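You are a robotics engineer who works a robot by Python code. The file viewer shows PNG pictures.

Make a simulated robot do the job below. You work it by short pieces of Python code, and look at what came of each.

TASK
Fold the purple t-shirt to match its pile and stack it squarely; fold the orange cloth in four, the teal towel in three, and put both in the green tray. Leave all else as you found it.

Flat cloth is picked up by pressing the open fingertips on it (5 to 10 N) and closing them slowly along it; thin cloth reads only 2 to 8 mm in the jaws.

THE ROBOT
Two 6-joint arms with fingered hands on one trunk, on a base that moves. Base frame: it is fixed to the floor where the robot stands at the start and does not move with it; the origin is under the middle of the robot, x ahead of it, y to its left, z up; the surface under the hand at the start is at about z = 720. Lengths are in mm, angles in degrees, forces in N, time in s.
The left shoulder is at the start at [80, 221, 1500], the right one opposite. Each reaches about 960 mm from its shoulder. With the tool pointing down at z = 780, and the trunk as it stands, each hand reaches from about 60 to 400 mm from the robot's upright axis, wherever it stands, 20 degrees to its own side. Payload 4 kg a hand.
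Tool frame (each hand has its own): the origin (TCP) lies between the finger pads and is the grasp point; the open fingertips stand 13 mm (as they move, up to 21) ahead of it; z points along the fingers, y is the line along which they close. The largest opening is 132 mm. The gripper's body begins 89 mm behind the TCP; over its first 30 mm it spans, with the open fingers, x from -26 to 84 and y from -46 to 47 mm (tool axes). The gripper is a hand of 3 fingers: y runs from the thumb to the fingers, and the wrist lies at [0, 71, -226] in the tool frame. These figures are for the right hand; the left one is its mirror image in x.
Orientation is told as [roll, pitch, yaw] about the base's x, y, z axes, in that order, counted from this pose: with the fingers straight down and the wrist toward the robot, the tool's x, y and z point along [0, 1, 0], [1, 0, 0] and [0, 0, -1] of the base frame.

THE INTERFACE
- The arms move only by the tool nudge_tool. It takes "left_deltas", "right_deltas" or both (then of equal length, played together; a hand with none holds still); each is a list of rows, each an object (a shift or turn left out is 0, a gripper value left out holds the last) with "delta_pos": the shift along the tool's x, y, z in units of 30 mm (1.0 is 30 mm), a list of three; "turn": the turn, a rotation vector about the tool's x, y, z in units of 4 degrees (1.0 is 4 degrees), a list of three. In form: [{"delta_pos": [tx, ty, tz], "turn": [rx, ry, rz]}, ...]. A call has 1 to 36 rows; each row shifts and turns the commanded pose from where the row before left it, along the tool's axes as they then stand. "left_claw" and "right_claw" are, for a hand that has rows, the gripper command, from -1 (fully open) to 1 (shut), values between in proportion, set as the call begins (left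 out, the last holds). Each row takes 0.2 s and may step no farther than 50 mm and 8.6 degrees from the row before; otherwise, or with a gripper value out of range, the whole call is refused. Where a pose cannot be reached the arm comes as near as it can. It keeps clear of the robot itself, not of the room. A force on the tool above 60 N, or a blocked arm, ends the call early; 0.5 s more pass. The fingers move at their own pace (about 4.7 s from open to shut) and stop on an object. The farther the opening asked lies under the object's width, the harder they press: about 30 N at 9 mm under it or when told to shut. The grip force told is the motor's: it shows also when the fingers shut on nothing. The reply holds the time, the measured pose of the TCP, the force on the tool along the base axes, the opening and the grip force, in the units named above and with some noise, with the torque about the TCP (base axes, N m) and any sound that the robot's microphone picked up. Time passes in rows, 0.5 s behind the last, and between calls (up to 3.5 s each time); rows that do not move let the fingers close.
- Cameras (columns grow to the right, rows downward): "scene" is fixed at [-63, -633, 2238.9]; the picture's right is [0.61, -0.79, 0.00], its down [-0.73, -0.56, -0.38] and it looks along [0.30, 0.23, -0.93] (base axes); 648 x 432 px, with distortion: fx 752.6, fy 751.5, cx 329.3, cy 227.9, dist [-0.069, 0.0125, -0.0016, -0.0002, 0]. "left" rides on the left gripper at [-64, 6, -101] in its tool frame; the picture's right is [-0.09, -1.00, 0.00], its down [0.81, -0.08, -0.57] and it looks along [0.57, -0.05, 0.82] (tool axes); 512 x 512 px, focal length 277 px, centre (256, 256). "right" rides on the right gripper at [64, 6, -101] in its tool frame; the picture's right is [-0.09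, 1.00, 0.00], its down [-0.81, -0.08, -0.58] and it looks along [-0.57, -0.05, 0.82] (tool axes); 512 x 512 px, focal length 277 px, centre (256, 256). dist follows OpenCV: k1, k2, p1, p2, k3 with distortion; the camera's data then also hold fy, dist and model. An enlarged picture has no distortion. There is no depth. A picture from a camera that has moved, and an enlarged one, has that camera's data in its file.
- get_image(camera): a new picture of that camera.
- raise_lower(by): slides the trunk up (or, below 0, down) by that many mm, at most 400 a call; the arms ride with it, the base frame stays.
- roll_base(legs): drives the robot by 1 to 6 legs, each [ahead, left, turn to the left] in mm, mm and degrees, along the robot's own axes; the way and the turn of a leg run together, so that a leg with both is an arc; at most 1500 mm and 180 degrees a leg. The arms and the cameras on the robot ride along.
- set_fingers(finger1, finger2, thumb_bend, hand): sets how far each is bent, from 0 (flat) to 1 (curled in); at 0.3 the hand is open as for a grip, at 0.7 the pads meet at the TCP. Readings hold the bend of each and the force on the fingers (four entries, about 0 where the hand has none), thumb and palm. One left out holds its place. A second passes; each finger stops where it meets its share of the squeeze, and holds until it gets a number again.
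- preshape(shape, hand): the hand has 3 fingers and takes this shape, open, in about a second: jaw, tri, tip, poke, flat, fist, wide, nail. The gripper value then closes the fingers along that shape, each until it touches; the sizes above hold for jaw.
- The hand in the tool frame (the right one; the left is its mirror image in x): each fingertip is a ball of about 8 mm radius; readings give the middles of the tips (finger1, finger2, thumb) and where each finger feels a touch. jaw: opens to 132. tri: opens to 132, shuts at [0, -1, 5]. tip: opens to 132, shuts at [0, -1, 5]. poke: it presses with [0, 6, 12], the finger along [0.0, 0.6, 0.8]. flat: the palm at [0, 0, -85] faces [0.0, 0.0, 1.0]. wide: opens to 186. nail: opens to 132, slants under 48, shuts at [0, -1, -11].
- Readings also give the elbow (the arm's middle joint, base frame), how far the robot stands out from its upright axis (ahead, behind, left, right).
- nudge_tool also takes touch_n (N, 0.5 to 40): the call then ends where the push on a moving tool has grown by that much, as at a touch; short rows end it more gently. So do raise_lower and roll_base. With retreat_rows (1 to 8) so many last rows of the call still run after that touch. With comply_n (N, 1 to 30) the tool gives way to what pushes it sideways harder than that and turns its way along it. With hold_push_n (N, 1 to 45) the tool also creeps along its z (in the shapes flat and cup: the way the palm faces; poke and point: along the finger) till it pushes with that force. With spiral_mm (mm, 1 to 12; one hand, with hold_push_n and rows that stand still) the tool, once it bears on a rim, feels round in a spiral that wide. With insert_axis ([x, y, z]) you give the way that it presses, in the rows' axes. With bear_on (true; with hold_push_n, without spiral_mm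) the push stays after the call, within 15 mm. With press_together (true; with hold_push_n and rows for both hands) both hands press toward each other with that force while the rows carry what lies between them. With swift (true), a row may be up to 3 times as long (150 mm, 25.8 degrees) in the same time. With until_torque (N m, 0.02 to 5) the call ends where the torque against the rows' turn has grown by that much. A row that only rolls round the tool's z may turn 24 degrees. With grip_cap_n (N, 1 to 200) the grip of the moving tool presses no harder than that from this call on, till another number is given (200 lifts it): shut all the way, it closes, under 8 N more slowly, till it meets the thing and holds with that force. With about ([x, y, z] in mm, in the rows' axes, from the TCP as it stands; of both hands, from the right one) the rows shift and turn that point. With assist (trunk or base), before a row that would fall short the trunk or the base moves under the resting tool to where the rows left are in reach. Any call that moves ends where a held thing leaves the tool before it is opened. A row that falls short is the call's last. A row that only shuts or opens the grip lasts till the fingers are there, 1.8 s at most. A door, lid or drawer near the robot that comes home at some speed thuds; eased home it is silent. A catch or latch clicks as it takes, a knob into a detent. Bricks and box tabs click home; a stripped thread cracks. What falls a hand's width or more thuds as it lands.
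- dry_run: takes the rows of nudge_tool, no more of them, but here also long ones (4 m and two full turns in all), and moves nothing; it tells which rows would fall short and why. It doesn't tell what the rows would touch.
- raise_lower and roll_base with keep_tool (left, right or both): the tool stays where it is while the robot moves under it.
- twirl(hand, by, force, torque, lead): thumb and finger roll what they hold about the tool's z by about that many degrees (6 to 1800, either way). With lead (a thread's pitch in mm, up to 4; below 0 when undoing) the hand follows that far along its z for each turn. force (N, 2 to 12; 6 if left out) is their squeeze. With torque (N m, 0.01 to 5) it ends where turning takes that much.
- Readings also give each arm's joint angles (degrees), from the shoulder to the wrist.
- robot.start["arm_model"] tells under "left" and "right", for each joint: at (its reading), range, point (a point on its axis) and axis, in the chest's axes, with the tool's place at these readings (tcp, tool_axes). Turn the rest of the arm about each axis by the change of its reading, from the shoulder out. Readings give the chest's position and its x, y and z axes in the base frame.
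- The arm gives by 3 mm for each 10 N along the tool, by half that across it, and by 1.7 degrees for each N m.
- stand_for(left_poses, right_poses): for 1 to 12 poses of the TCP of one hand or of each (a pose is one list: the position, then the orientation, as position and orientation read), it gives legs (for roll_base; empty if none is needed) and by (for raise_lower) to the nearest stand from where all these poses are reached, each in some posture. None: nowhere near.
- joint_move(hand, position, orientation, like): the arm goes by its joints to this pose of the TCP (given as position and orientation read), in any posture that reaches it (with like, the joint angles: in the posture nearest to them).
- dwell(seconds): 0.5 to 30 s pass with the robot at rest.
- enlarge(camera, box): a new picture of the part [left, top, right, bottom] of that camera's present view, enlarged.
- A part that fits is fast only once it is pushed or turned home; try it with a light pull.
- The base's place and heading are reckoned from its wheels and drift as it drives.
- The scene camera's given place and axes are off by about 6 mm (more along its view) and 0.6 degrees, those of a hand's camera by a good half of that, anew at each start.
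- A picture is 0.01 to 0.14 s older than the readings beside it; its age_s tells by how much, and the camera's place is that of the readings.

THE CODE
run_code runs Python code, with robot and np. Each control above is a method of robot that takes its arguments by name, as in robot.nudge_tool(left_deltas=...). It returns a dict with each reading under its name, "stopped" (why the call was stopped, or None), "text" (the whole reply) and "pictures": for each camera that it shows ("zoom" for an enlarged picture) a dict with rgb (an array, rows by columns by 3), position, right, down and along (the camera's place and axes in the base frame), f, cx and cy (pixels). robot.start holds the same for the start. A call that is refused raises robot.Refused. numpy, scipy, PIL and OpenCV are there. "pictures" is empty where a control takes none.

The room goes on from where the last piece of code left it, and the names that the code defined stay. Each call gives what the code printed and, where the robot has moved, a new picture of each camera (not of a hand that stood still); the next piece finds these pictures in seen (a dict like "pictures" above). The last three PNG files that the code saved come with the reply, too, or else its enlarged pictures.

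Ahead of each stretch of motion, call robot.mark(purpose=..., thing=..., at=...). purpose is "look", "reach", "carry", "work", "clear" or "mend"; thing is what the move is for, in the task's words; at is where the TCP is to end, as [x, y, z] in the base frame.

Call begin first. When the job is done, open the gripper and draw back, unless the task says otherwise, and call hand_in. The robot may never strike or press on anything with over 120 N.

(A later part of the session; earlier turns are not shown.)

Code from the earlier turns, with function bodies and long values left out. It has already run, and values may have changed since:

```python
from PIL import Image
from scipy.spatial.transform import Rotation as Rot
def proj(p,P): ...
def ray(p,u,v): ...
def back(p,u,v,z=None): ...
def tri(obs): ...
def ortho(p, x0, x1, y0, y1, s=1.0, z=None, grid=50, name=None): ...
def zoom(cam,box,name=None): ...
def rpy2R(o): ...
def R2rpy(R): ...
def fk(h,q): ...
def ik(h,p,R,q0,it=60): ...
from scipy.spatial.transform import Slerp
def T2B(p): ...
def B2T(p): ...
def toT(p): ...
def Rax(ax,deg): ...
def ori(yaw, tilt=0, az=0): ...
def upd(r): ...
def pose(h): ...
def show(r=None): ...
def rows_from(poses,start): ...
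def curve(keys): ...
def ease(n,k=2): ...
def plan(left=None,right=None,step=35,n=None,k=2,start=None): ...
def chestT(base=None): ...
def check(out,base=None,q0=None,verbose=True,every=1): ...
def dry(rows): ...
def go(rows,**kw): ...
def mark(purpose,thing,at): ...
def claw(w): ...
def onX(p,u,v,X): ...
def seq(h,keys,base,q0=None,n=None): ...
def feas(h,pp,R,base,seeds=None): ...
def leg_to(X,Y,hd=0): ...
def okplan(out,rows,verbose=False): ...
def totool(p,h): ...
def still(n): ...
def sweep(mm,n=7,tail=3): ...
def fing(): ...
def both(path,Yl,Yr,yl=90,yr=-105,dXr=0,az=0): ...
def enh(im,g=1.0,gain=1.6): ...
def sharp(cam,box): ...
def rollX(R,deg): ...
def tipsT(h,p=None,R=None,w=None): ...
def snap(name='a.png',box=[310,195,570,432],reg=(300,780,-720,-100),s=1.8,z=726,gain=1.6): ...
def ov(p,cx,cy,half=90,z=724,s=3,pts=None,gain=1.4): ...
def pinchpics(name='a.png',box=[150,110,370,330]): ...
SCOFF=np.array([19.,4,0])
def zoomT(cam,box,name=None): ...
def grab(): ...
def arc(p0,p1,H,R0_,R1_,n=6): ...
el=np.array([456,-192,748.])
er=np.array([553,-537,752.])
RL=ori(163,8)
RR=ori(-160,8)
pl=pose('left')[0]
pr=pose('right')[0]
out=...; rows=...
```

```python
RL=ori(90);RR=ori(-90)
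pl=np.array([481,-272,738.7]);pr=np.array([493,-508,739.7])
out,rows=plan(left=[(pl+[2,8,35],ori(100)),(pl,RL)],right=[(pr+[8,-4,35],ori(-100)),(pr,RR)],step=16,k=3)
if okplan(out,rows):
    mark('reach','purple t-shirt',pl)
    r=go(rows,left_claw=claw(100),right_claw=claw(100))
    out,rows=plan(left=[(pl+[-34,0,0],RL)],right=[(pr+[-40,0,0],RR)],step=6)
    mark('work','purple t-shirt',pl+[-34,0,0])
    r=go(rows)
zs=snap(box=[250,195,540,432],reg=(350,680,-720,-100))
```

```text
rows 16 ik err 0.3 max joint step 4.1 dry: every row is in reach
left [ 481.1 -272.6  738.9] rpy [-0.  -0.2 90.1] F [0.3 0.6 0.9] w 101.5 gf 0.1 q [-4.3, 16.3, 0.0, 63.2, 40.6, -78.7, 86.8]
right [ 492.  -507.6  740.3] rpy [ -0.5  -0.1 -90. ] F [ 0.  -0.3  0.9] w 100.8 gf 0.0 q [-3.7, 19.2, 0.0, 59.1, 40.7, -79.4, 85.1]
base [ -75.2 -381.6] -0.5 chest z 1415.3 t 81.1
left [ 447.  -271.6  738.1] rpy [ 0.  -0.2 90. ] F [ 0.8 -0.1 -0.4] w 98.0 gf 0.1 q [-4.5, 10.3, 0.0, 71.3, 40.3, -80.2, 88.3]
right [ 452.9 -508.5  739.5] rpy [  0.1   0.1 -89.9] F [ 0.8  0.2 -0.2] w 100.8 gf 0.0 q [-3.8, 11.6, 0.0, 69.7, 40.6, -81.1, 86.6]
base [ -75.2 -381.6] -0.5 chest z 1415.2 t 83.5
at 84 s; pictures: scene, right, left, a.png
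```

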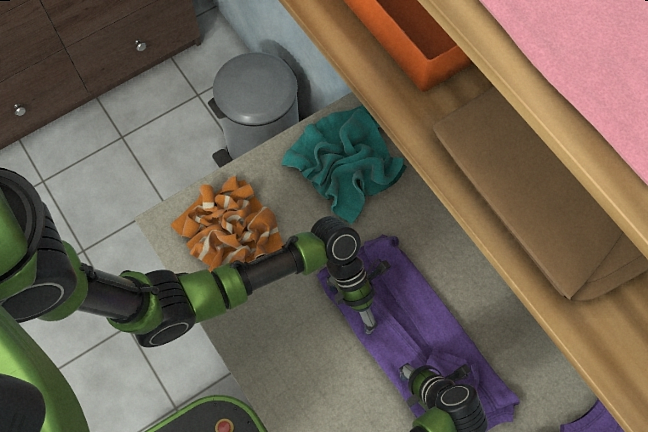

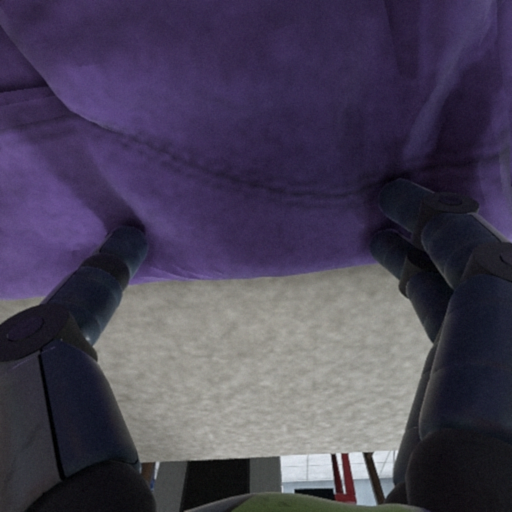

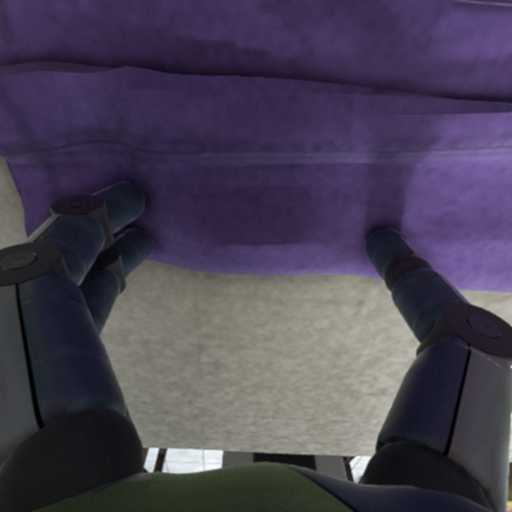

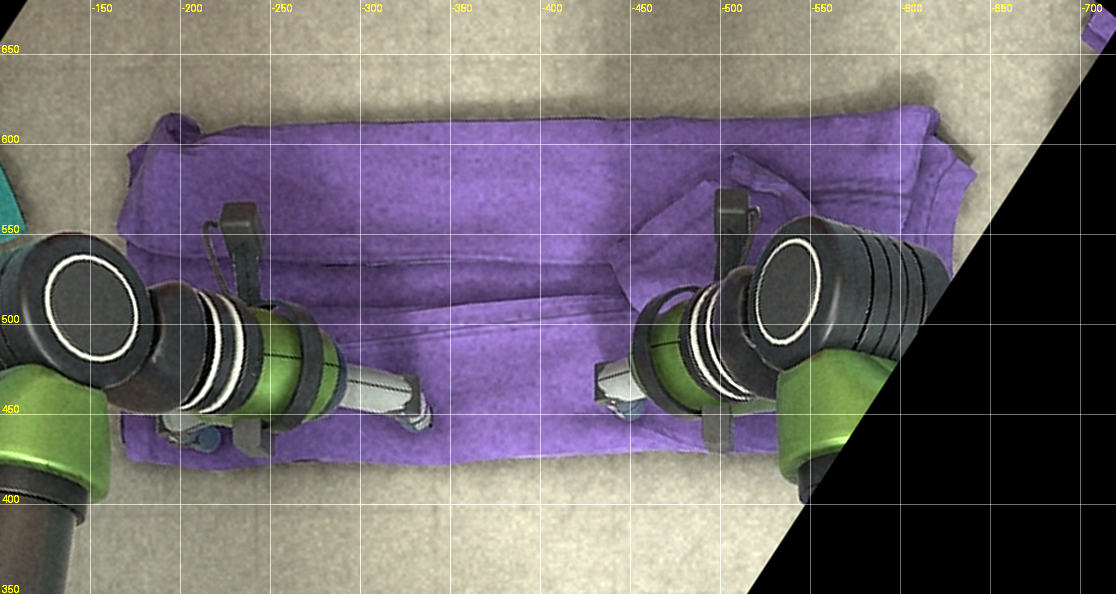

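```python
pl=pose('left')[0];pr=pose('right')[0]
out,rows=plan(left=[(pl+[-3,0,0],RL),(pl+[-3,3,25],RL),((460,-225,800),RL)],right=[(pr+[-10,0,-0.5],RR),(pr+[-12,3,25],RR),((445,-470,800),RR)],step=10,k=3)
mark('clear','purple t-shirt',(460,-225,800))
if okplan(out,rows): r=go(rows)
for b in[(35,-382,0,1335),(20,-382,0,1300)]:
    print(b)
    seq('left',[((580,-190,734),ori(90)),((580,-260,860),ori(90,10)),((580,-400,900),ori(90,15)),((580,-580,755),ori(90,8))],b)
    seq('right',[((447,-190,734),ori(-110)),((447,-260,860),ori(-110,15)),((447,-400,900),ori(-110,25)),((447,-580,755),ori(-110,10))],b)
P=grab()
A=ortho(P['left'],380,660,-330,-130,2.5,z=728,grid=25);B=ortho(P['right'],380,660,-680,-400,2.5,z=728,grid=25)
Image.fromarray(enh(np.hstack([A,B]))).save('b.png')
zs=snap(box=[250,195,540,432],reg=(350,680,-720,-100))
```

```text
rows 12 ik err 0.3 max joint step 2.7 dry: every row is in reach
left [ 460.  -224.2  799.8] rpy [-0.1  0.5 90. ] F [-0.5 -1.  -0.4] w 101.5 gf 0.0 q [2.0, 10.4, 0.0, 81.4, 40.5, -92.2, 89.9]
right [ 444.6 -469.9  799.8] rpy [  0.1   0.1 -90. ] F [ 0.   0.  -0.1] w 100.8 gf 0.1 q [-8.8, 9.2, 0.0, 83.0, 39.6, -86.2, 97.6]
base [ -75.2 -381.6] -0.5 chest z 1415.2 t 86.7
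(35, -382, 0, 1335)
l [ 580 -190  734] q [  5.  14.  79.  40. -95.  88.] e 0.0 elb [ 238. -149.  980.] wr [ 580. -119.  960.]
l [ 580 -260  860] q [ -4.  10. 105.  40. -99. 102.] e 0.0 elb [ 215. -167.  973.] wr [ 541. -189. 1082.]
l [ 580 -400  900] q [-23.  14. 106.  31. -90. 115.] e 0.0 elb [ 230. -208.  981.] wr [ 522. -329. 1118.]
l [ 580 -580  755] q [-39.  30.  58.  30. -59. 117.] e 0.0 elb [ 283. -296. 1029.] wr [ 549. -509.  978.]
r [ 447 -190  734] q [-48.  13.  80.  17. -56. 153.] e 0.2 elb [ 193. -512.  979.] wr [ 423. -257.  960.]
r [ 447 -260  860] q [-47.   1. 113.   7. -68. 152.] e 0.0 elb [ 144. -566.  962.] wr [ 365. -326. 1072.]
r [ 447 -400  900] q [-32. -15. 134.  15. -68. 134.] e 0.0 elb [  59. -634.  964.] wr [ 330. -466. 1094.]
r [ 447 -580  755] q [  9. -16. 114.  41. -81.  97.] e 0.0 elb [  45. -590.  965.] wr [ 384. -646.  973.]
(20, -382, 0, 1300)
l [ 580 -190  734] q [  5.  16.  82.  40. -99.  91.] e 0.0 elb [ 237. -148.  951.] wr [ 580. -119.  960.]
l [ 580 -260  860] q [  -4.   14.  105.   40. -103.  105.] e 0.0 elb [ 226. -168.  946.] wr [ 541. -189. 1082.]
l [ 580 -400  900] q [-22.  18. 106.  32. -94. 117.] e 0.0 elb [ 240. -217.  956.] wr [ 522. -329. 1118.]
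l [ 580 -580  755] q [-38.  31.  61.  30. -64. 118.] e 0.0 elb [ 277. -299. 1000.] wr [ 549. -509.  978.]
r [ 447 -190  734] q [-47.  14.  84.  17. -62. 154.] e 0.3 elb [ 187. -507.  947.] wr [ 423. -257.  960.]
r [ 447 -260  860] q [-46.   5. 116.   8. -74. 152.] e 0.0 elb [ 146. -551.  930.] wr [ 365. -326. 1072.]
r [ 447 -400  900] q [-30. -10. 136.  16. -75. 134.] e 0.0 elb [  71. -617.  925.] wr [ 330. -466. 1094.]
r [ 447 -580  755] q [  9. -14. 117.  41. -86. 101.] e 0.0 elb [  47. -593.  927.] wr [ 384. -646.  973.]
at 87 s; pictures: scene, right, left, b.png, a.png
```

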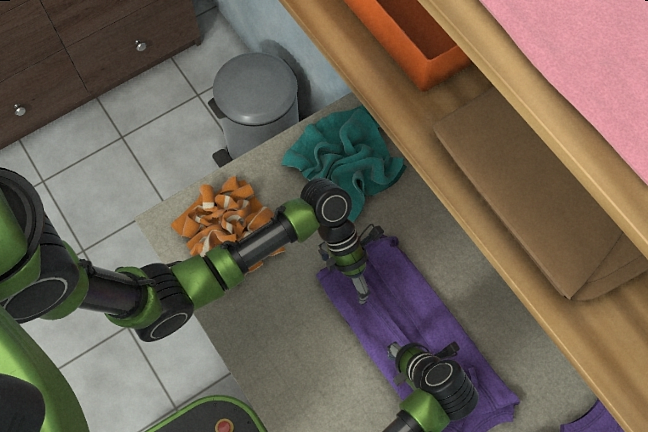

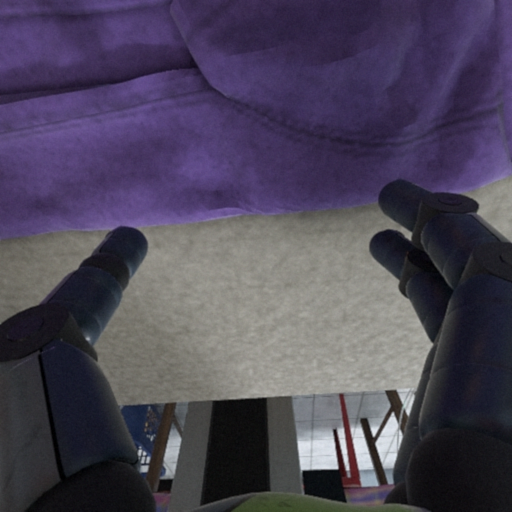

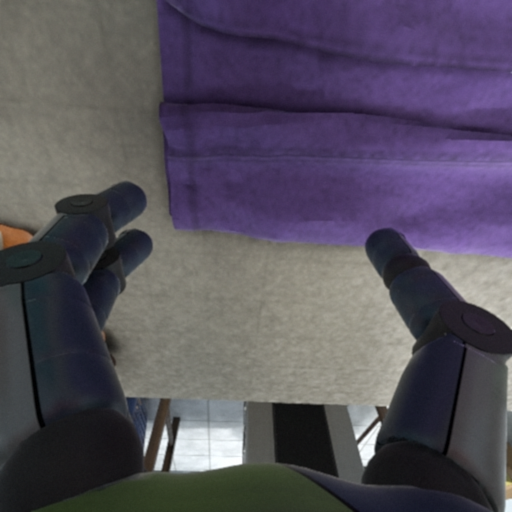

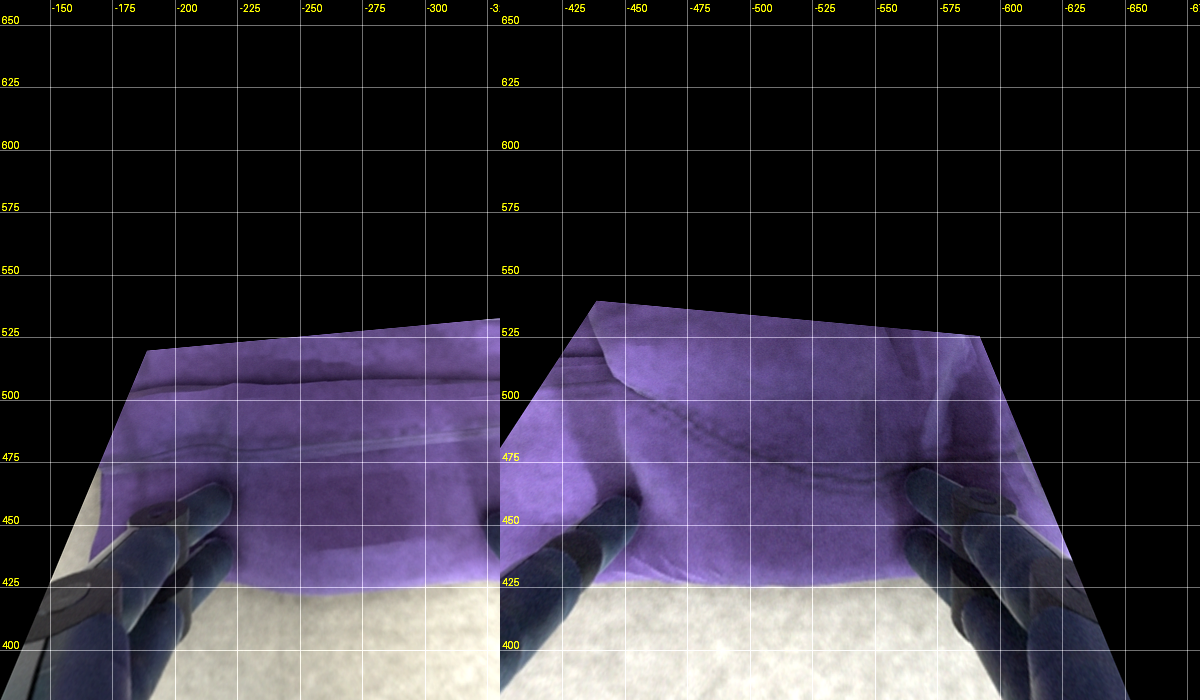

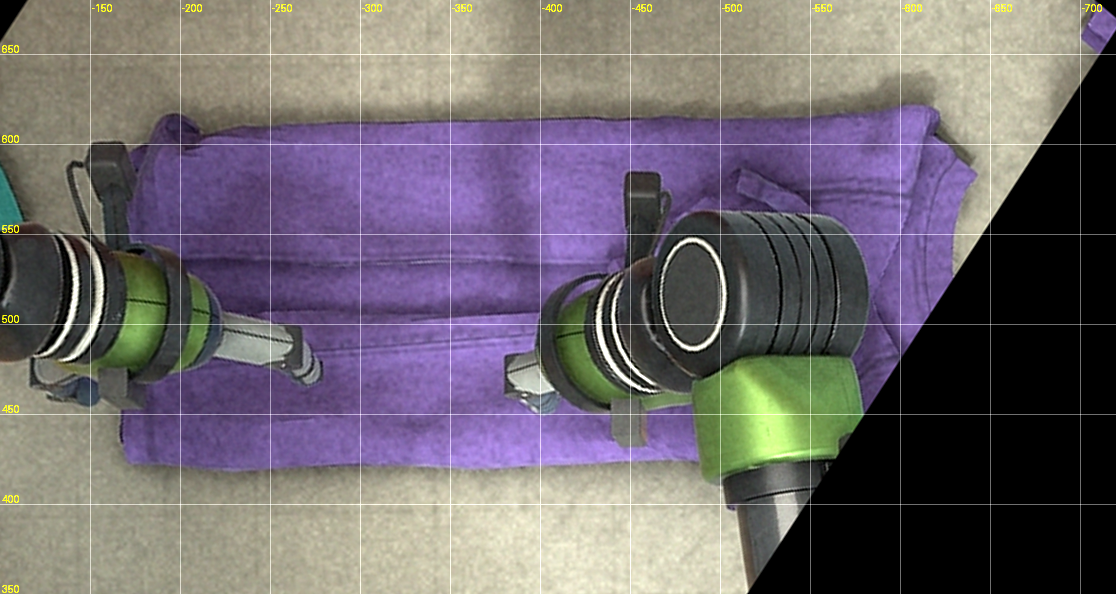

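```python
def grab(cams=('scene','left','right')):
    P={}
    for c in cams:
        P[c]=toT(robot.get_image(camera=c)['pictures'][c])
    if 'scene' in P: P['scene']['position']=P['scene']['position']+SCOFF
    return P
mark('reach','purple t-shirt',(580,-190,790))
r=upd(robot.roll_base(legs=[[105,0,0]],keep_tool='right'));show(r)
r=upd(robot.raise_lower(by=-75,keep_tool='both'));show(r)
RL=ori(90);RR=ori(-108)
pl=np.array([579,-186,790.]);pr=np.array([447,-186,790.])
out,rows=plan(left=[(pl,RL)],right=[(pr,RR)])
okplan(out,rows,True)
```

```text
left [ 563.8 -224.7  800.1] rpy [-0.1  0.5 90. ] F [ 0.3 -0.2 -0.2] w 101.5 gf 0.0 q [2.0, 10.4, 0.0, 81.4, 40.5, -92.2, 89.9]
right [ 443.5 -469.7  800.3] rpy [  0.2   0.1 -89.9] F [ 0.   0.2 -0.3] w 100.8 gf 0.0 q [-11.5, -6.8, 0.0, 101.1, 39.3, -86.1, 101.1]
base [  32.3 -383.6] -0.4 chest z 1415.2 t 89.6
left [ 564.3 -224.2  800.7] rpy [-0.1  0.5 90.1] F [ 0.4  0.  -0.6] w 101.5 gf 0.0 q [2.0, 10.7, 0.0, 93.4, 41.5, -101.5, 98.0]
right [ 443.9 -469.3  801.2] rpy [  0.2   0.1 -89.9] F [-0.3  0.1 -0.3] w 100.8 gf 0.1 q [-11.6, -6.0, 0.0, 112.8, 39.4, -95.7, 109.0]
base [  32.3 -383.6] -0.4 chest z 1341.8 t 91.2
l 0 [ 565. -223.  800.] q [   2.   11.   92.   41. -101.   98.] e 0.0 elb [ 223. -159.  981.] wr [ 564. -150. 1025.]
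l 3 [ 569. -211.  797.] q [   3.   12.   91.   41. -102.   96.] e 0.0 elb [ 227. -157.  982.] wr [ 569. -139. 1022.]
l 6 [ 574. -199.  794.] q [   5.   13.   89.   41. -102.   95.] e 0.0 elb [ 233. -153.  984.] wr [ 574. -127. 1019.]
l 9 [ 578. -187.  790.] q [   6.   14.   88.   41. -102.   93.] e 0.0 elb [ 237. -150.  986.] wr [ 578. -117. 1016.]
l 10 [ 579. -186.  790.] q [   6.   14.   88.   41. -102.   93.] e 0.0 elb [ 238. -150.  986.] wr [ 579. -115. 1016.]
r 0 [ 444. -459.  801.] q [-13.  -5. 112.  39. -94. 110.] e 0.2 elb [ 112. -604.  965.] wr [ 442. -530. 1026.]
r 3 [ 445. -375.  797.] q [-26.  -2. 108.  33. -83. 125.] e 0.0 elb [ 132. -593.  966.] wr [ 437. -445. 1023.]
r 6 [ 446. -280.  794.] q [-39.   5. 100.  25. -73. 140.] e 0.0 elb [ 164. -561.  972.] wr [ 431. -350. 1019.]
r 9 [ 447. -196.  790.] q [-48.  13.  88.  18. -65. 152.] e 0.0 elb [ 193. -515.  985.] wr [ 426. -264. 1016.]
r 10 [ 447. -186.  790.] q [-49.  14.  87.  17. -64. 154.] e 0.2 elb [ 196. -508.  988.] wr [ 425. -253. 1016.]
rows 11 ik err 0.2 max joint step 5.3 dry: every row is in reach
at 91 s; pictures: scene, left
```

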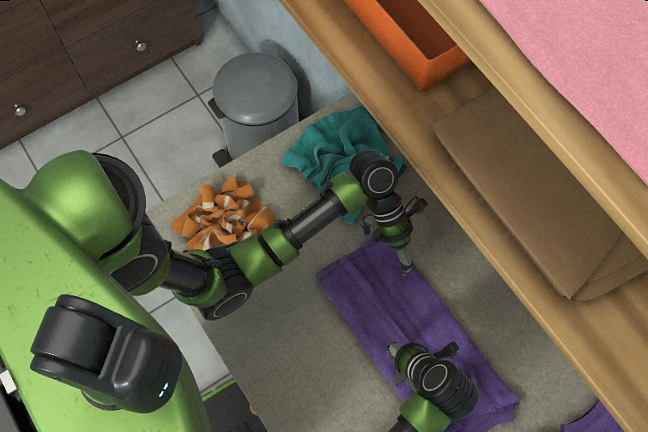

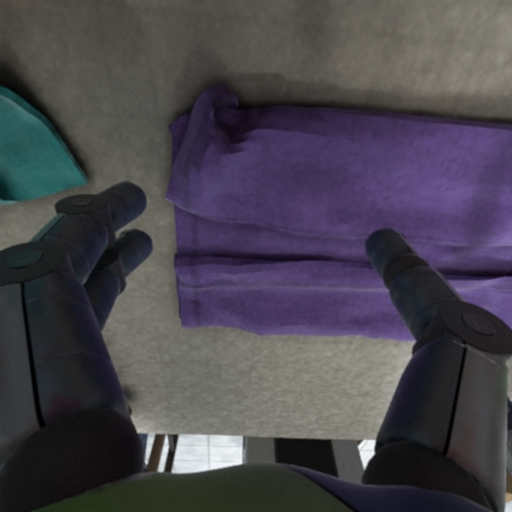

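```python
def foldkeys(p0,p1,H,yaw,t0,tm,t1,n=8):
    ks=[]
    for i in range(1,n+1):
        a=np.pi*i/n;s=(1-np.cos(a))/2
        t=t0*(1-s)+t1*s+(tm-(t0+t1)/2)*np.sin(a)
        ks.append((np.array(p0,float)*(1-s)+np.array(p1,float)*s+[0,0,H*np.sin(a)],ori(yaw,t)))
    return ks
kl=[(pl,RL),((579,-195,736),RL)]+foldkeys((579,-195,736),(583,-580,755),155,90,0,15,8)
kr=[(pr,RR),((447,-195,736),RR)]+foldkeys((447,-195,736),(451,-580,755),155,-108,0,25,12)
def rawrows(h,keys): return rows_from([(np.array(p,float),R) for p,R in keys],pose(h))
t=robot.dry_run(left_deltas=rawrows('left',kl),right_deltas=rawrows('right',kr))['text'];print(t[:600])
if t.startswith('every'):
    r=go(rows,left_claw=claw(32),right_claw=claw(32))
    P=grab()
    Image.fromarray(np.hstack([ov(P['left'],560,-200,z=727,pts=tipsT('left')),ov(P['right'],460,-200,z=727,pts=tipsT('right'))])).save('a.png')
```

```text
every row is in reach
left fingertips at the last pose, as now bent (base frame): [[390.0, -689.0, 751.0], [368.0, -682.0, 747.0], [340.0, -796.0, 750.0]]
right fingertips at the last pose, as now bent (base frame): [[211.0, -750.0, 747.0], [192.0, -736.0, 743.0], [271.0, -649.0, 754.0]]
left [ 578.3 -186.9  788.5] rpy [ 0.2  0.  90. ] F [ 0.4 -0.1 -0.6] w 33.1 gf 0.1 q [6.2, 13.2, 0.0, 88.2, 40.9, -102.4, 93.0]
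right [ 447.5 -186.4  788. ] rpy [ 0.00e+00 -1.00e-01 -1.08e+02] F [ 0.1  0.1 -0.2] w 31.9 gf 0.0 q [-48.8, 14.0, 0.0, 86.9, 16.6, -64.3, 154.0]
base [  32.3 -383.6] -0.4 chest z 1341.9 t 94.8
at 95 s; pictures: scene, right, left, a.png
```

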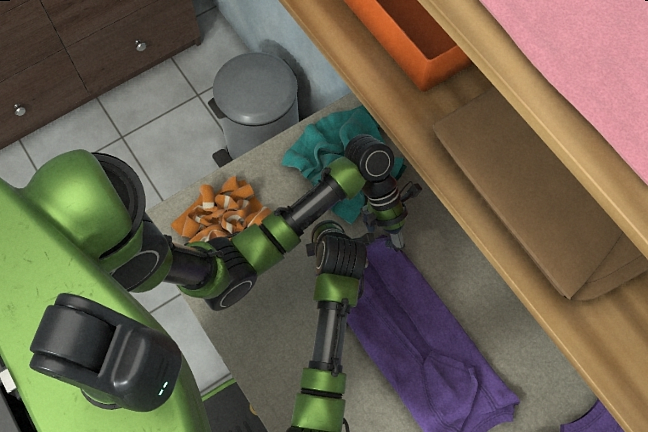

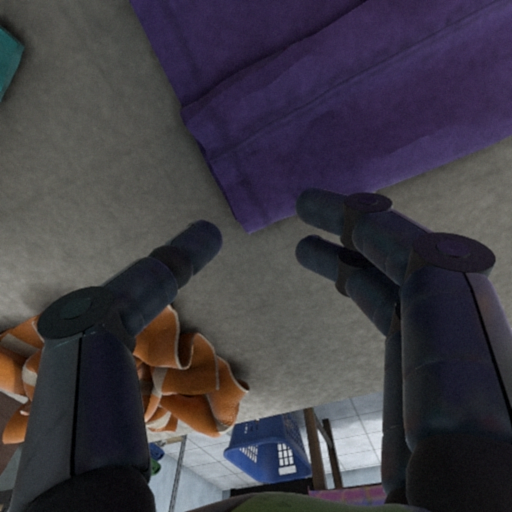

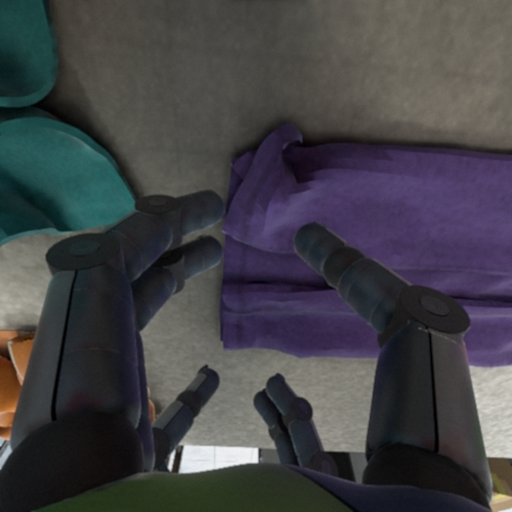

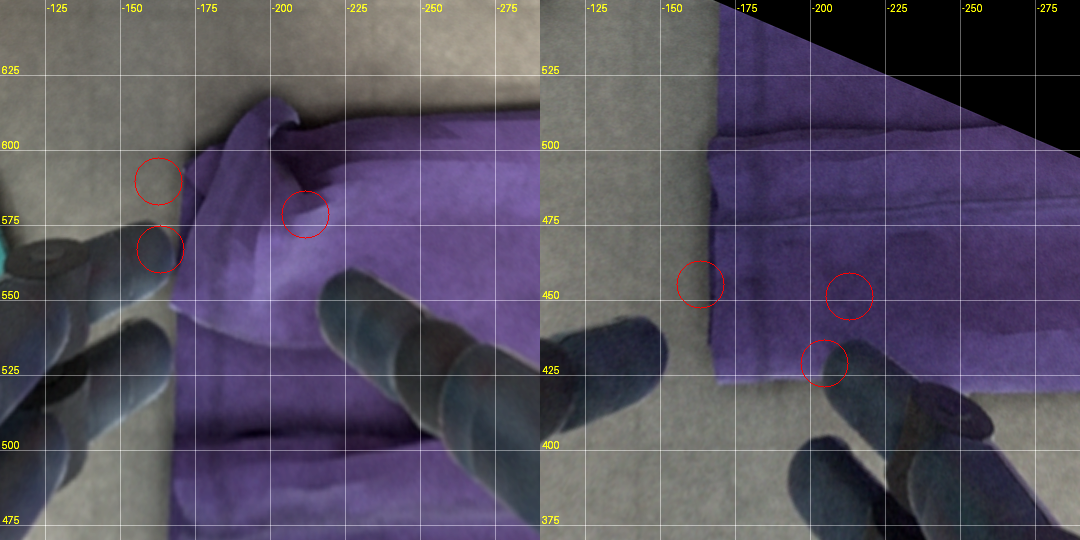

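```python
def pinch(left=None,right=None,swl=10,swr=10,n=7,push=7,thing='purple t-shirt',step=18,pre=4):
    out,rows=plan(left=left,right=right,step=step)
    if not okplan(out,rows): return False
    hs=list(rows);at=out[hs[0]][-1][0]
    mark('reach',thing,at-[0,0,4])
    r=go(rows)
    if r['stopped']: return False
    r=go({h:still(pre) for h in hs},hold_push_n=push)
    if r['stopped']: return False
    mark('work',thing,at-[0,0,5])
    r=go({h:sweep(swl if h=='left' else swr,n,2) for h in hs},hold_push_n=push,**{h+'_claw':1 for h in hs})
    fing();return True
pinch(left=[((577,-186.5,740),RL)],right=[((450,-184,740),RR)],swl=11,swr=-18)
pinchpics()
```

```text
rows 5 ik err 0.2 max joint step 2.9 dry: every row is in reach
left [ 577.4 -186.6  740.3] rpy [-0.3 -0.1 90. ] F [-0.   0.7  0.1] w 33.1 gf 0.1 q [6.3, 12.6, 0.0, 81.0, 39.9, -96.1, 87.5]
right [ 449.9 -184.2  740.6] rpy [ 0.00e+00 -1.00e-01 -1.08e+02] F [-0.2  0.2  0.3] w 31.9 gf 0.1 q [-48.7, 14.5, 0.0, 78.4, 17.9, -56.6, 151.2]
base [  32.3 -383.6] -0.4 chest z 1341.9 t 97.0
left [ 577.7 -187.4  736.8] rpy [-0.5  0.1 89.9] F [0.1 0.6 6.7] w 32.1 gf 0.0 q [6.3, 12.8, 0.0, 79.9, 40.1, -95.5, 86.8]
right [ 449.8 -184.2  736.6] rpy [   0.2   -0.2 -108. ] F [-0.5 -1.3  7.4] w 32.5 gf 0.1 q [-48.8, 14.7, 0.0, 77.2, 17.9, -55.8, 150.9]
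base [  32.3 -383.6] -0.4 chest z 1342.2 t 98.0
left [ 577.6 -198.5  734.8] rpy [-0.4  0.  89.9] F [-1.6  1.5  3.6] w 6.3 gf 29.8 q [4.9, 12.6, 0.0, 79.9, 40.0, -94.5, 87.8]
right [ 444.9 -200.9  737.2] rpy [ 1.00e-01  2.00e-01 -1.08e+02] F [-0.3 -0.1  6.8] w 0.0 gf 29.7 q [-47.7, 11.9, 0.0, 81.2, 18.6, -56.9, 150.1]
base [  32.3 -383.7] -0.4 chest z 1341.9 t 100.6
left [0.1, 0.0, 0.0, 0.0, 0.1, 0.0] [[-11.3, 0.1, 2.6], [11.8, 0.9, 3.5], [0.1, -12.2, -0.1]] [[-13.5, -3.9, 12.9], None, None]
right [0.0, 0.0, 0.0, 0.0, 0.1, 0.0] [[11.8, 3.6, 6.1], [-10.8, 3.1, 6.3], [0.4, -7.4, 4.0]] [None, [-16.7, 25.1, 14.4], None]
at 101 s; pictures: scene, right, left, a.png
```

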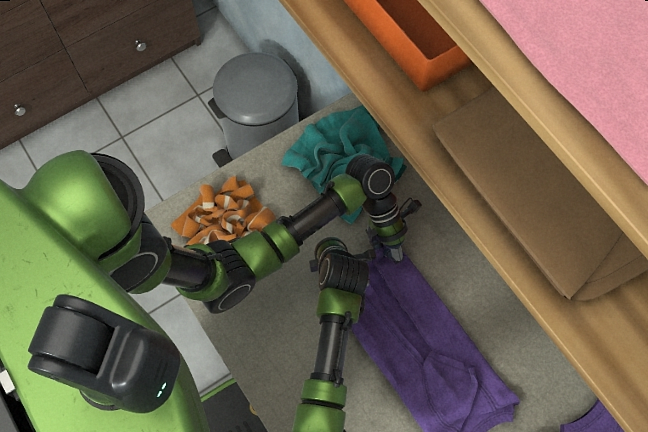

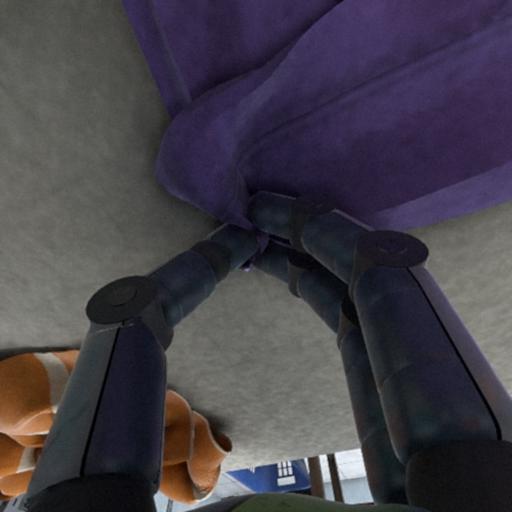

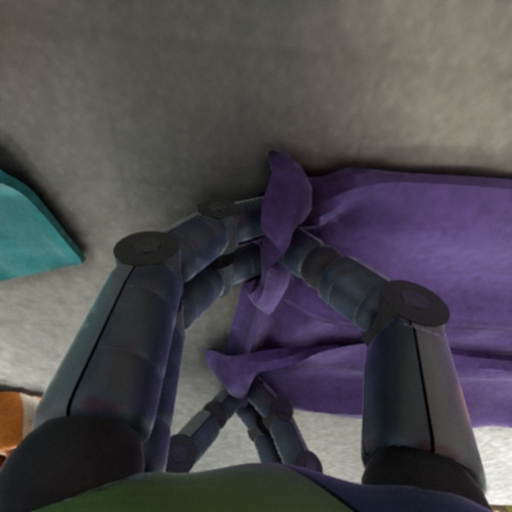

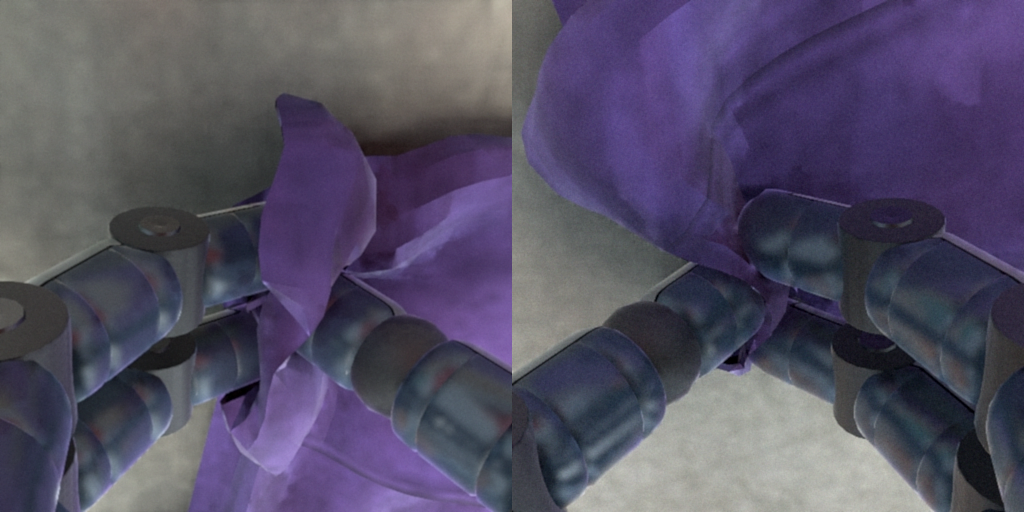

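```python
show()
pl=pose('left')[0];pr=pose('right')[0]
out,rows=plan(left=[(pl+[0,-2,25],ori(90,2)),(pl+[0,-14,70],ori(90,6))],right=[(pr+[0,-2,24],ori(-108,3)),(pr+[0,-12,68],ori(-108,9))],step=14)
mark('work','purple t-shirt',pl+[0,-14,70])
if okplan(out,rows): r=go(rows)
fing();pinchpics()
zs=snap('b.png',box=[290,195,540,432],reg=(350,680,-720,-100))
```

```text
left [ 577.6 -198.5  734.8] rpy [-0.4  0.  89.9] F [-1.6  1.5  3.6] w 6.3 gf 29.8 q [4.9, 12.6, 0.0, 79.9, 40.0, -94.5, 87.8]
right [ 444.9 -200.9  737.2] rpy [ 1.00e-01  2.00e-01 -1.08e+02] F [-0.3 -0.1  6.8] w 0.0 gf 29.7 q [-47.7, 11.9, 0.0, 81.2, 18.6, -56.9, 150.1]
base [  32.3 -383.7] -0.4 chest z 1341.9 t 100.6
rows 8 ik err 0.3 max joint step 2.7 dry: every row is in reach
left [ 577.3 -212.5  803.7] rpy [-5.3  0.  89.9] F [ 0.5  0.4 -1.1] w 6.1 gf 30.0 q [3.3, 9.7, 0.0, 95.1, 40.8, -99.0, 93.9]
right [ 444.4 -213.7  801.7] rpy [   8.2    2.6 -107.8] F [-0.7 -0.  -1. ] w 0.0 gf 30.2 q [-50.0, 7.3, 0.0, 97.0, 10.4, -62.1, 153.2]
base [  32.3 -383.6] -0.4 chest z 1341.9 t 102.7
left [0.0, 0.0, 0.1, 0.0, 0.0, 0.1] [[-10.8, -1.8, 2.9], [11.8, 0.9, 3.5], [0.1, -12.2, -0.1]] [[-13.5, -3.9, 12.9], None, None]
right [0.0, 0.0, 0.0, 0.1, 0.0, 0.1] [[11.4, 3.0, 5.4], [-12.5, 2.0, 5.5], [-1.2, -6.9, 3.1]] [None, [-16.7, 25.1, 14.4], None]
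at 103 s; pictures: scene, right, left, a.png, b.png
```

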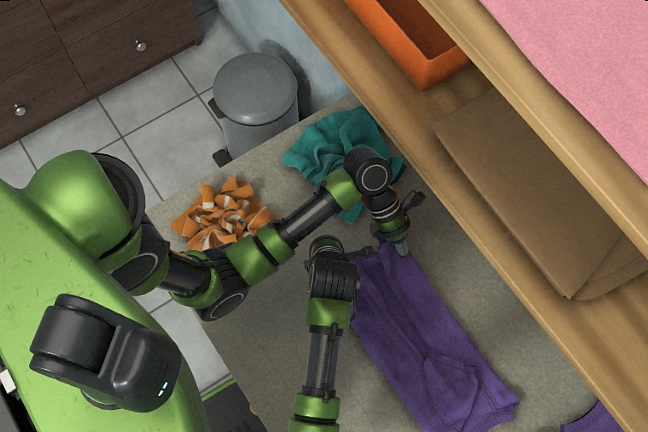

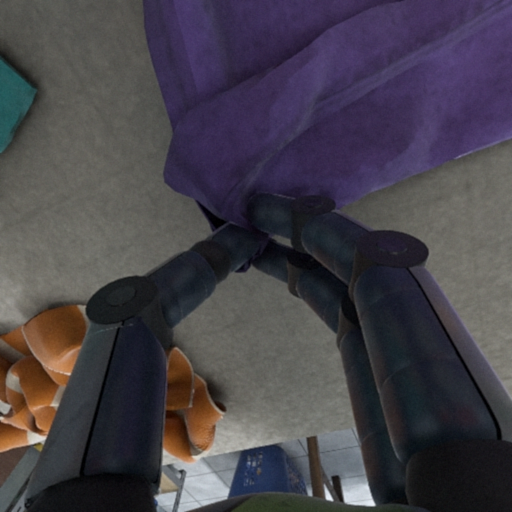

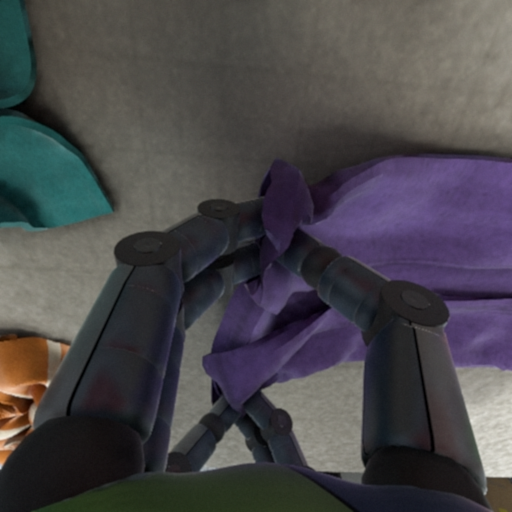

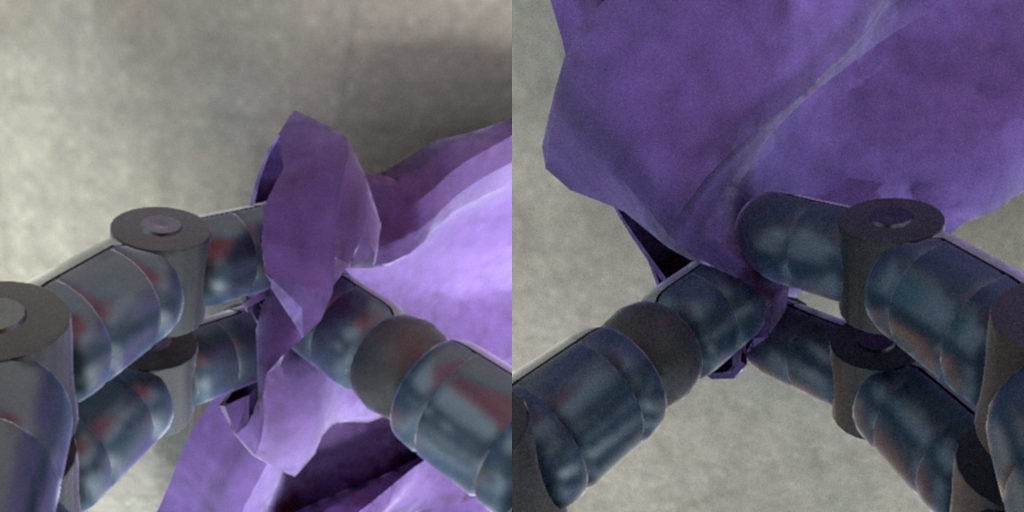

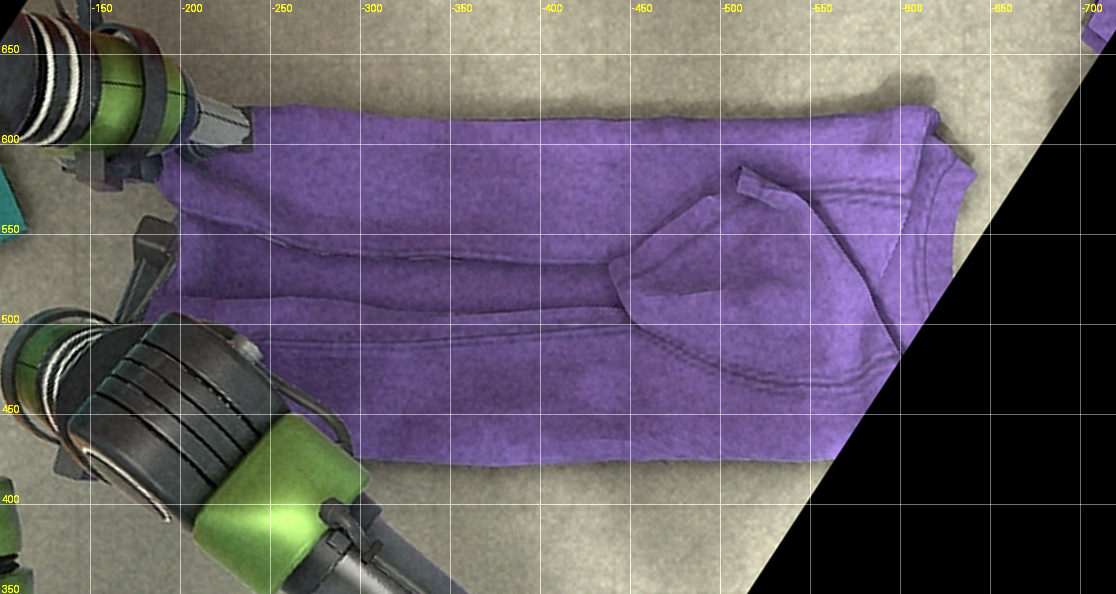

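```python
show()
path=[(-262,862,10,17),(-335,896,14,23),(-410,900,15,25),(-485,870,13,21),(-540,818,10,15),(-562,778,8,12)]
out,rows=plan(left=[((580+i*0.6,Y,z),ori(90,tl)) for i,(Y,z,tl,tr) in enumerate(path)],right=[((443+i*0.6,Y,z),ori(-108,tr)) for i,(Y,z,tl,tr) in enumerate(path)],step=28)
mark('work','purple t-shirt',(583,-562,778))
if okplan(out,rows): r=go(rows)
pinchpics()
zs=snap('b.png',box=[290,195,540,432],reg=(350,680,-720,-100))
```

```text
left [ 577.3 -212.5  803.7] rpy [-5.3  0.  89.9] F [ 0.5  0.4 -1.1] w 6.1 gf 30.0 q [3.3, 9.7, 0.0, 95.1, 40.8, -99.0, 93.9]
right [ 444.4 -213.7  801.7] rpy [   8.2    2.6 -107.8] F [-0.7 -0.  -1. ] w 0.0 gf 30.2 q [-50.0, 7.3, 0.0, 97.0, 10.4, -62.1, 153.2]
base [  32.3 -383.6] -0.4 chest z 1341.9 t 102.7
rows 18 ik err 0.2 max joint step 6.5 dry: every row is in reach
left [ 584.3 -561.3  778. ] rpy [-8.5 -0.1 90.3] F [-0.2  0.8 -1.1] w 6.1 gf 30.3 q [-36.4, 26.3, 0.0, 66.7, 29.5, -64.0, 117.8]
right [ 445.5 -561.3  778.5] rpy [  11.5    3.7 -107.9] F [-1.  -0.  -0.5] w 0.0 gf 30.2 q [4.3, -17.8, 0.0, 117.8, 40.3, -79.7, 99.1]
base [  32.3 -383.6] -0.4 chest z 1341.9 t 107.5
at 107 s; pictures: scene, right, left, a.png, b.png
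```

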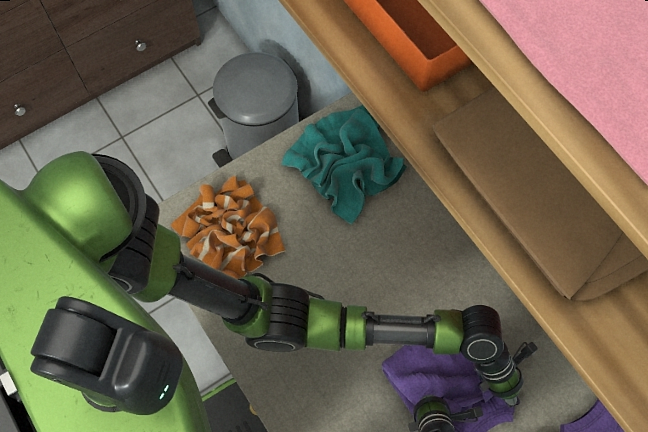

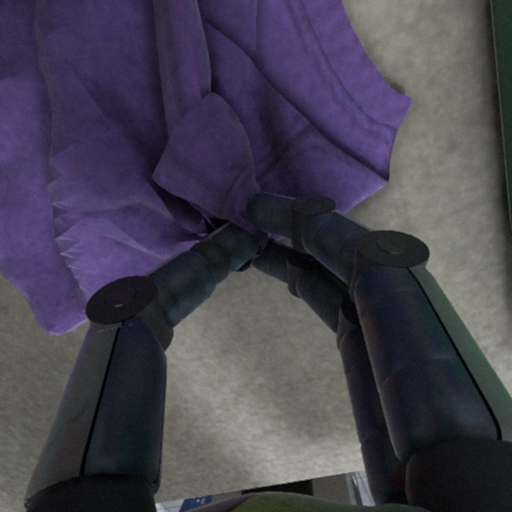

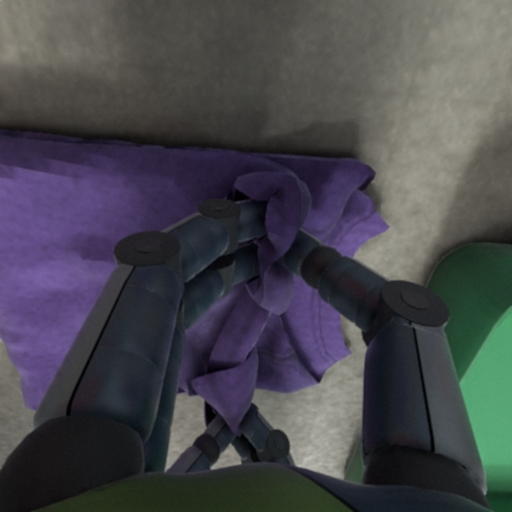

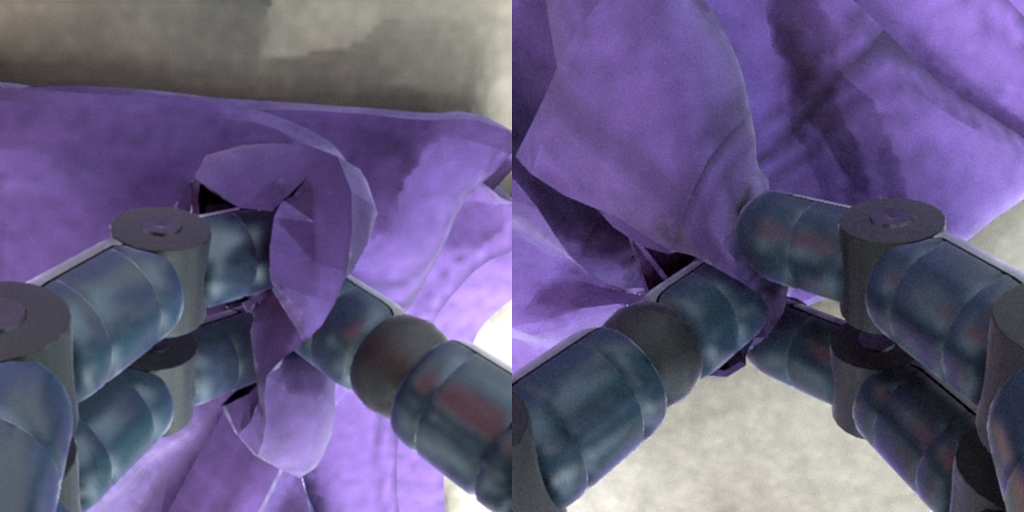

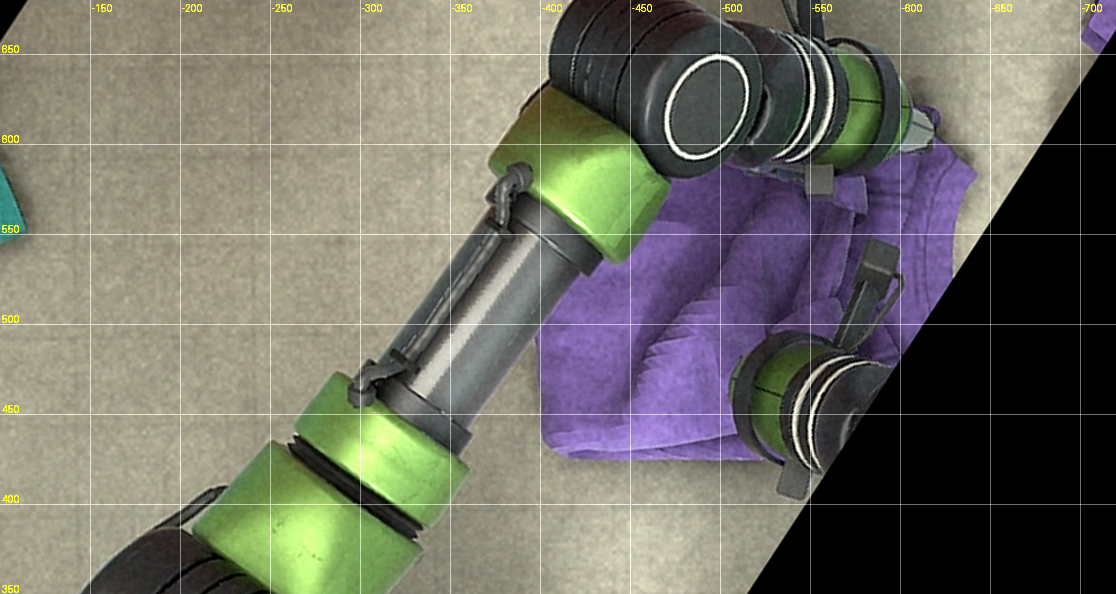

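```python
out,rows=plan(left=[((587,-580,770),ori(90,8)),((588,-594,757),ori(90,8))],right=[((443,-580,770),ori(-108,11)),((443,-594,757),ori(-108,10))],step=9)
mark('work','purple t-shirt',(588,-594,757))
if okplan(out,rows): r=go(rows)
zs=snap('b.png',box=[350,290,540,432],reg=(380,660,-680,-350),s=2.5,z=735)
```

```text
rows 7 ik err 0.2 max joint step 2.6 dry: every row is in reach
left [ 588.2 -593.8  756.8] rpy [-8.1  0.2 89.8] F [-0.2  1.2 -0.9] w 6.1 gf 30.2 q [-38.6, 31.6, 0.0, 54.4, 31.2, -57.3, 115.4]
right [ 443.5 -594.4  756.6] rpy [  10.     3.2 -107.5] F [-1.   0.1 -0.3] w 0.0 gf 30.0 q [11.1, -16.4, 0.0, 113.4, 42.1, -83.4, 92.6]
base [  32.3 -383.6] -0.4 chest z 1341.9 t 109.3
at 109 s; pictures: scene, right, left, b.png
```

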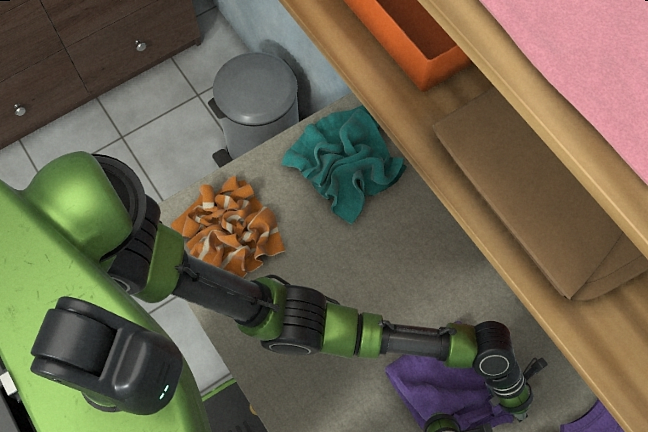

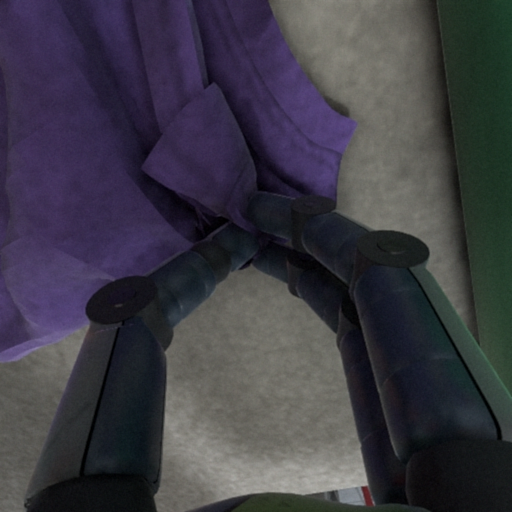

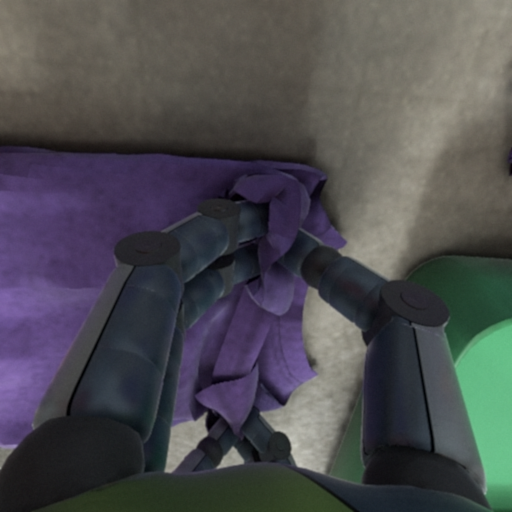

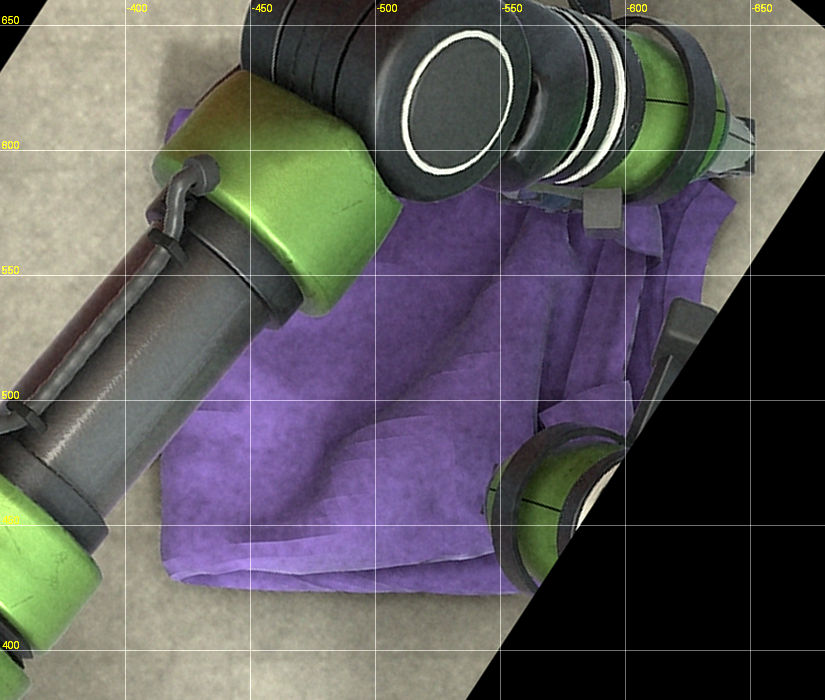

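```python
P=grab();print('neck',back(P['right'],356,122,724).round(0),back(P['left'],346,243,724).round(0))
RL=rollX(ori(90,8),-14);RR=rollX(ori(-108,10),-14)
print(RL[:,2],RR[:,2])
out,rows=plan(left=[((589,-598,756),rollX(ori(90,8),-4)),((590,-615,756),RL),((590,-642,756),RL)],right=[((442,-598,756),rollX(ori(-108,10),-4)),((441,-615,756),RR),((441,-640,756),RR)],n=12,k=3)
mark('clear','purple t-shirt',(590,-642,756))
if okplan(out,rows):
    r=go(rows,left_claw=claw(26),right_claw=claw(26))
    pinchpics('a.png',[100,60,420,380])
```

```text
neck [ 471. -653.  724.] [ 579. -647.  724.]
[ 0.1391731  -0.23956753 -0.96085287] [ 0.17364818 -0.23824656 -0.95555475]
rows 12 ik err 0.3 max joint step 3.0 dry: every row is in reach
left [ 590.4 -642.1  756.2] rpy [-8.  13.8 90.1] F [-0.4  0.7 -1.1] w 25.8 gf 0.1 q [-38.3, 33.0, 0.0, 48.0, 49.2, -47.8, 103.4]
right [ 441.  -640.1  756.2] rpy [  13.4  -10.4 -107.8] F [-0.4 -0.8  0.1] w 27.4 gf 0.0 q [9.2, -16.5, 0.0, 115.2, 28.0, -83.3, 92.7]
base [  32.3 -383.6] -0.4 chest z 1341.9 t 113.2
at 113 s; pictures: scene, right, left, a.png
```

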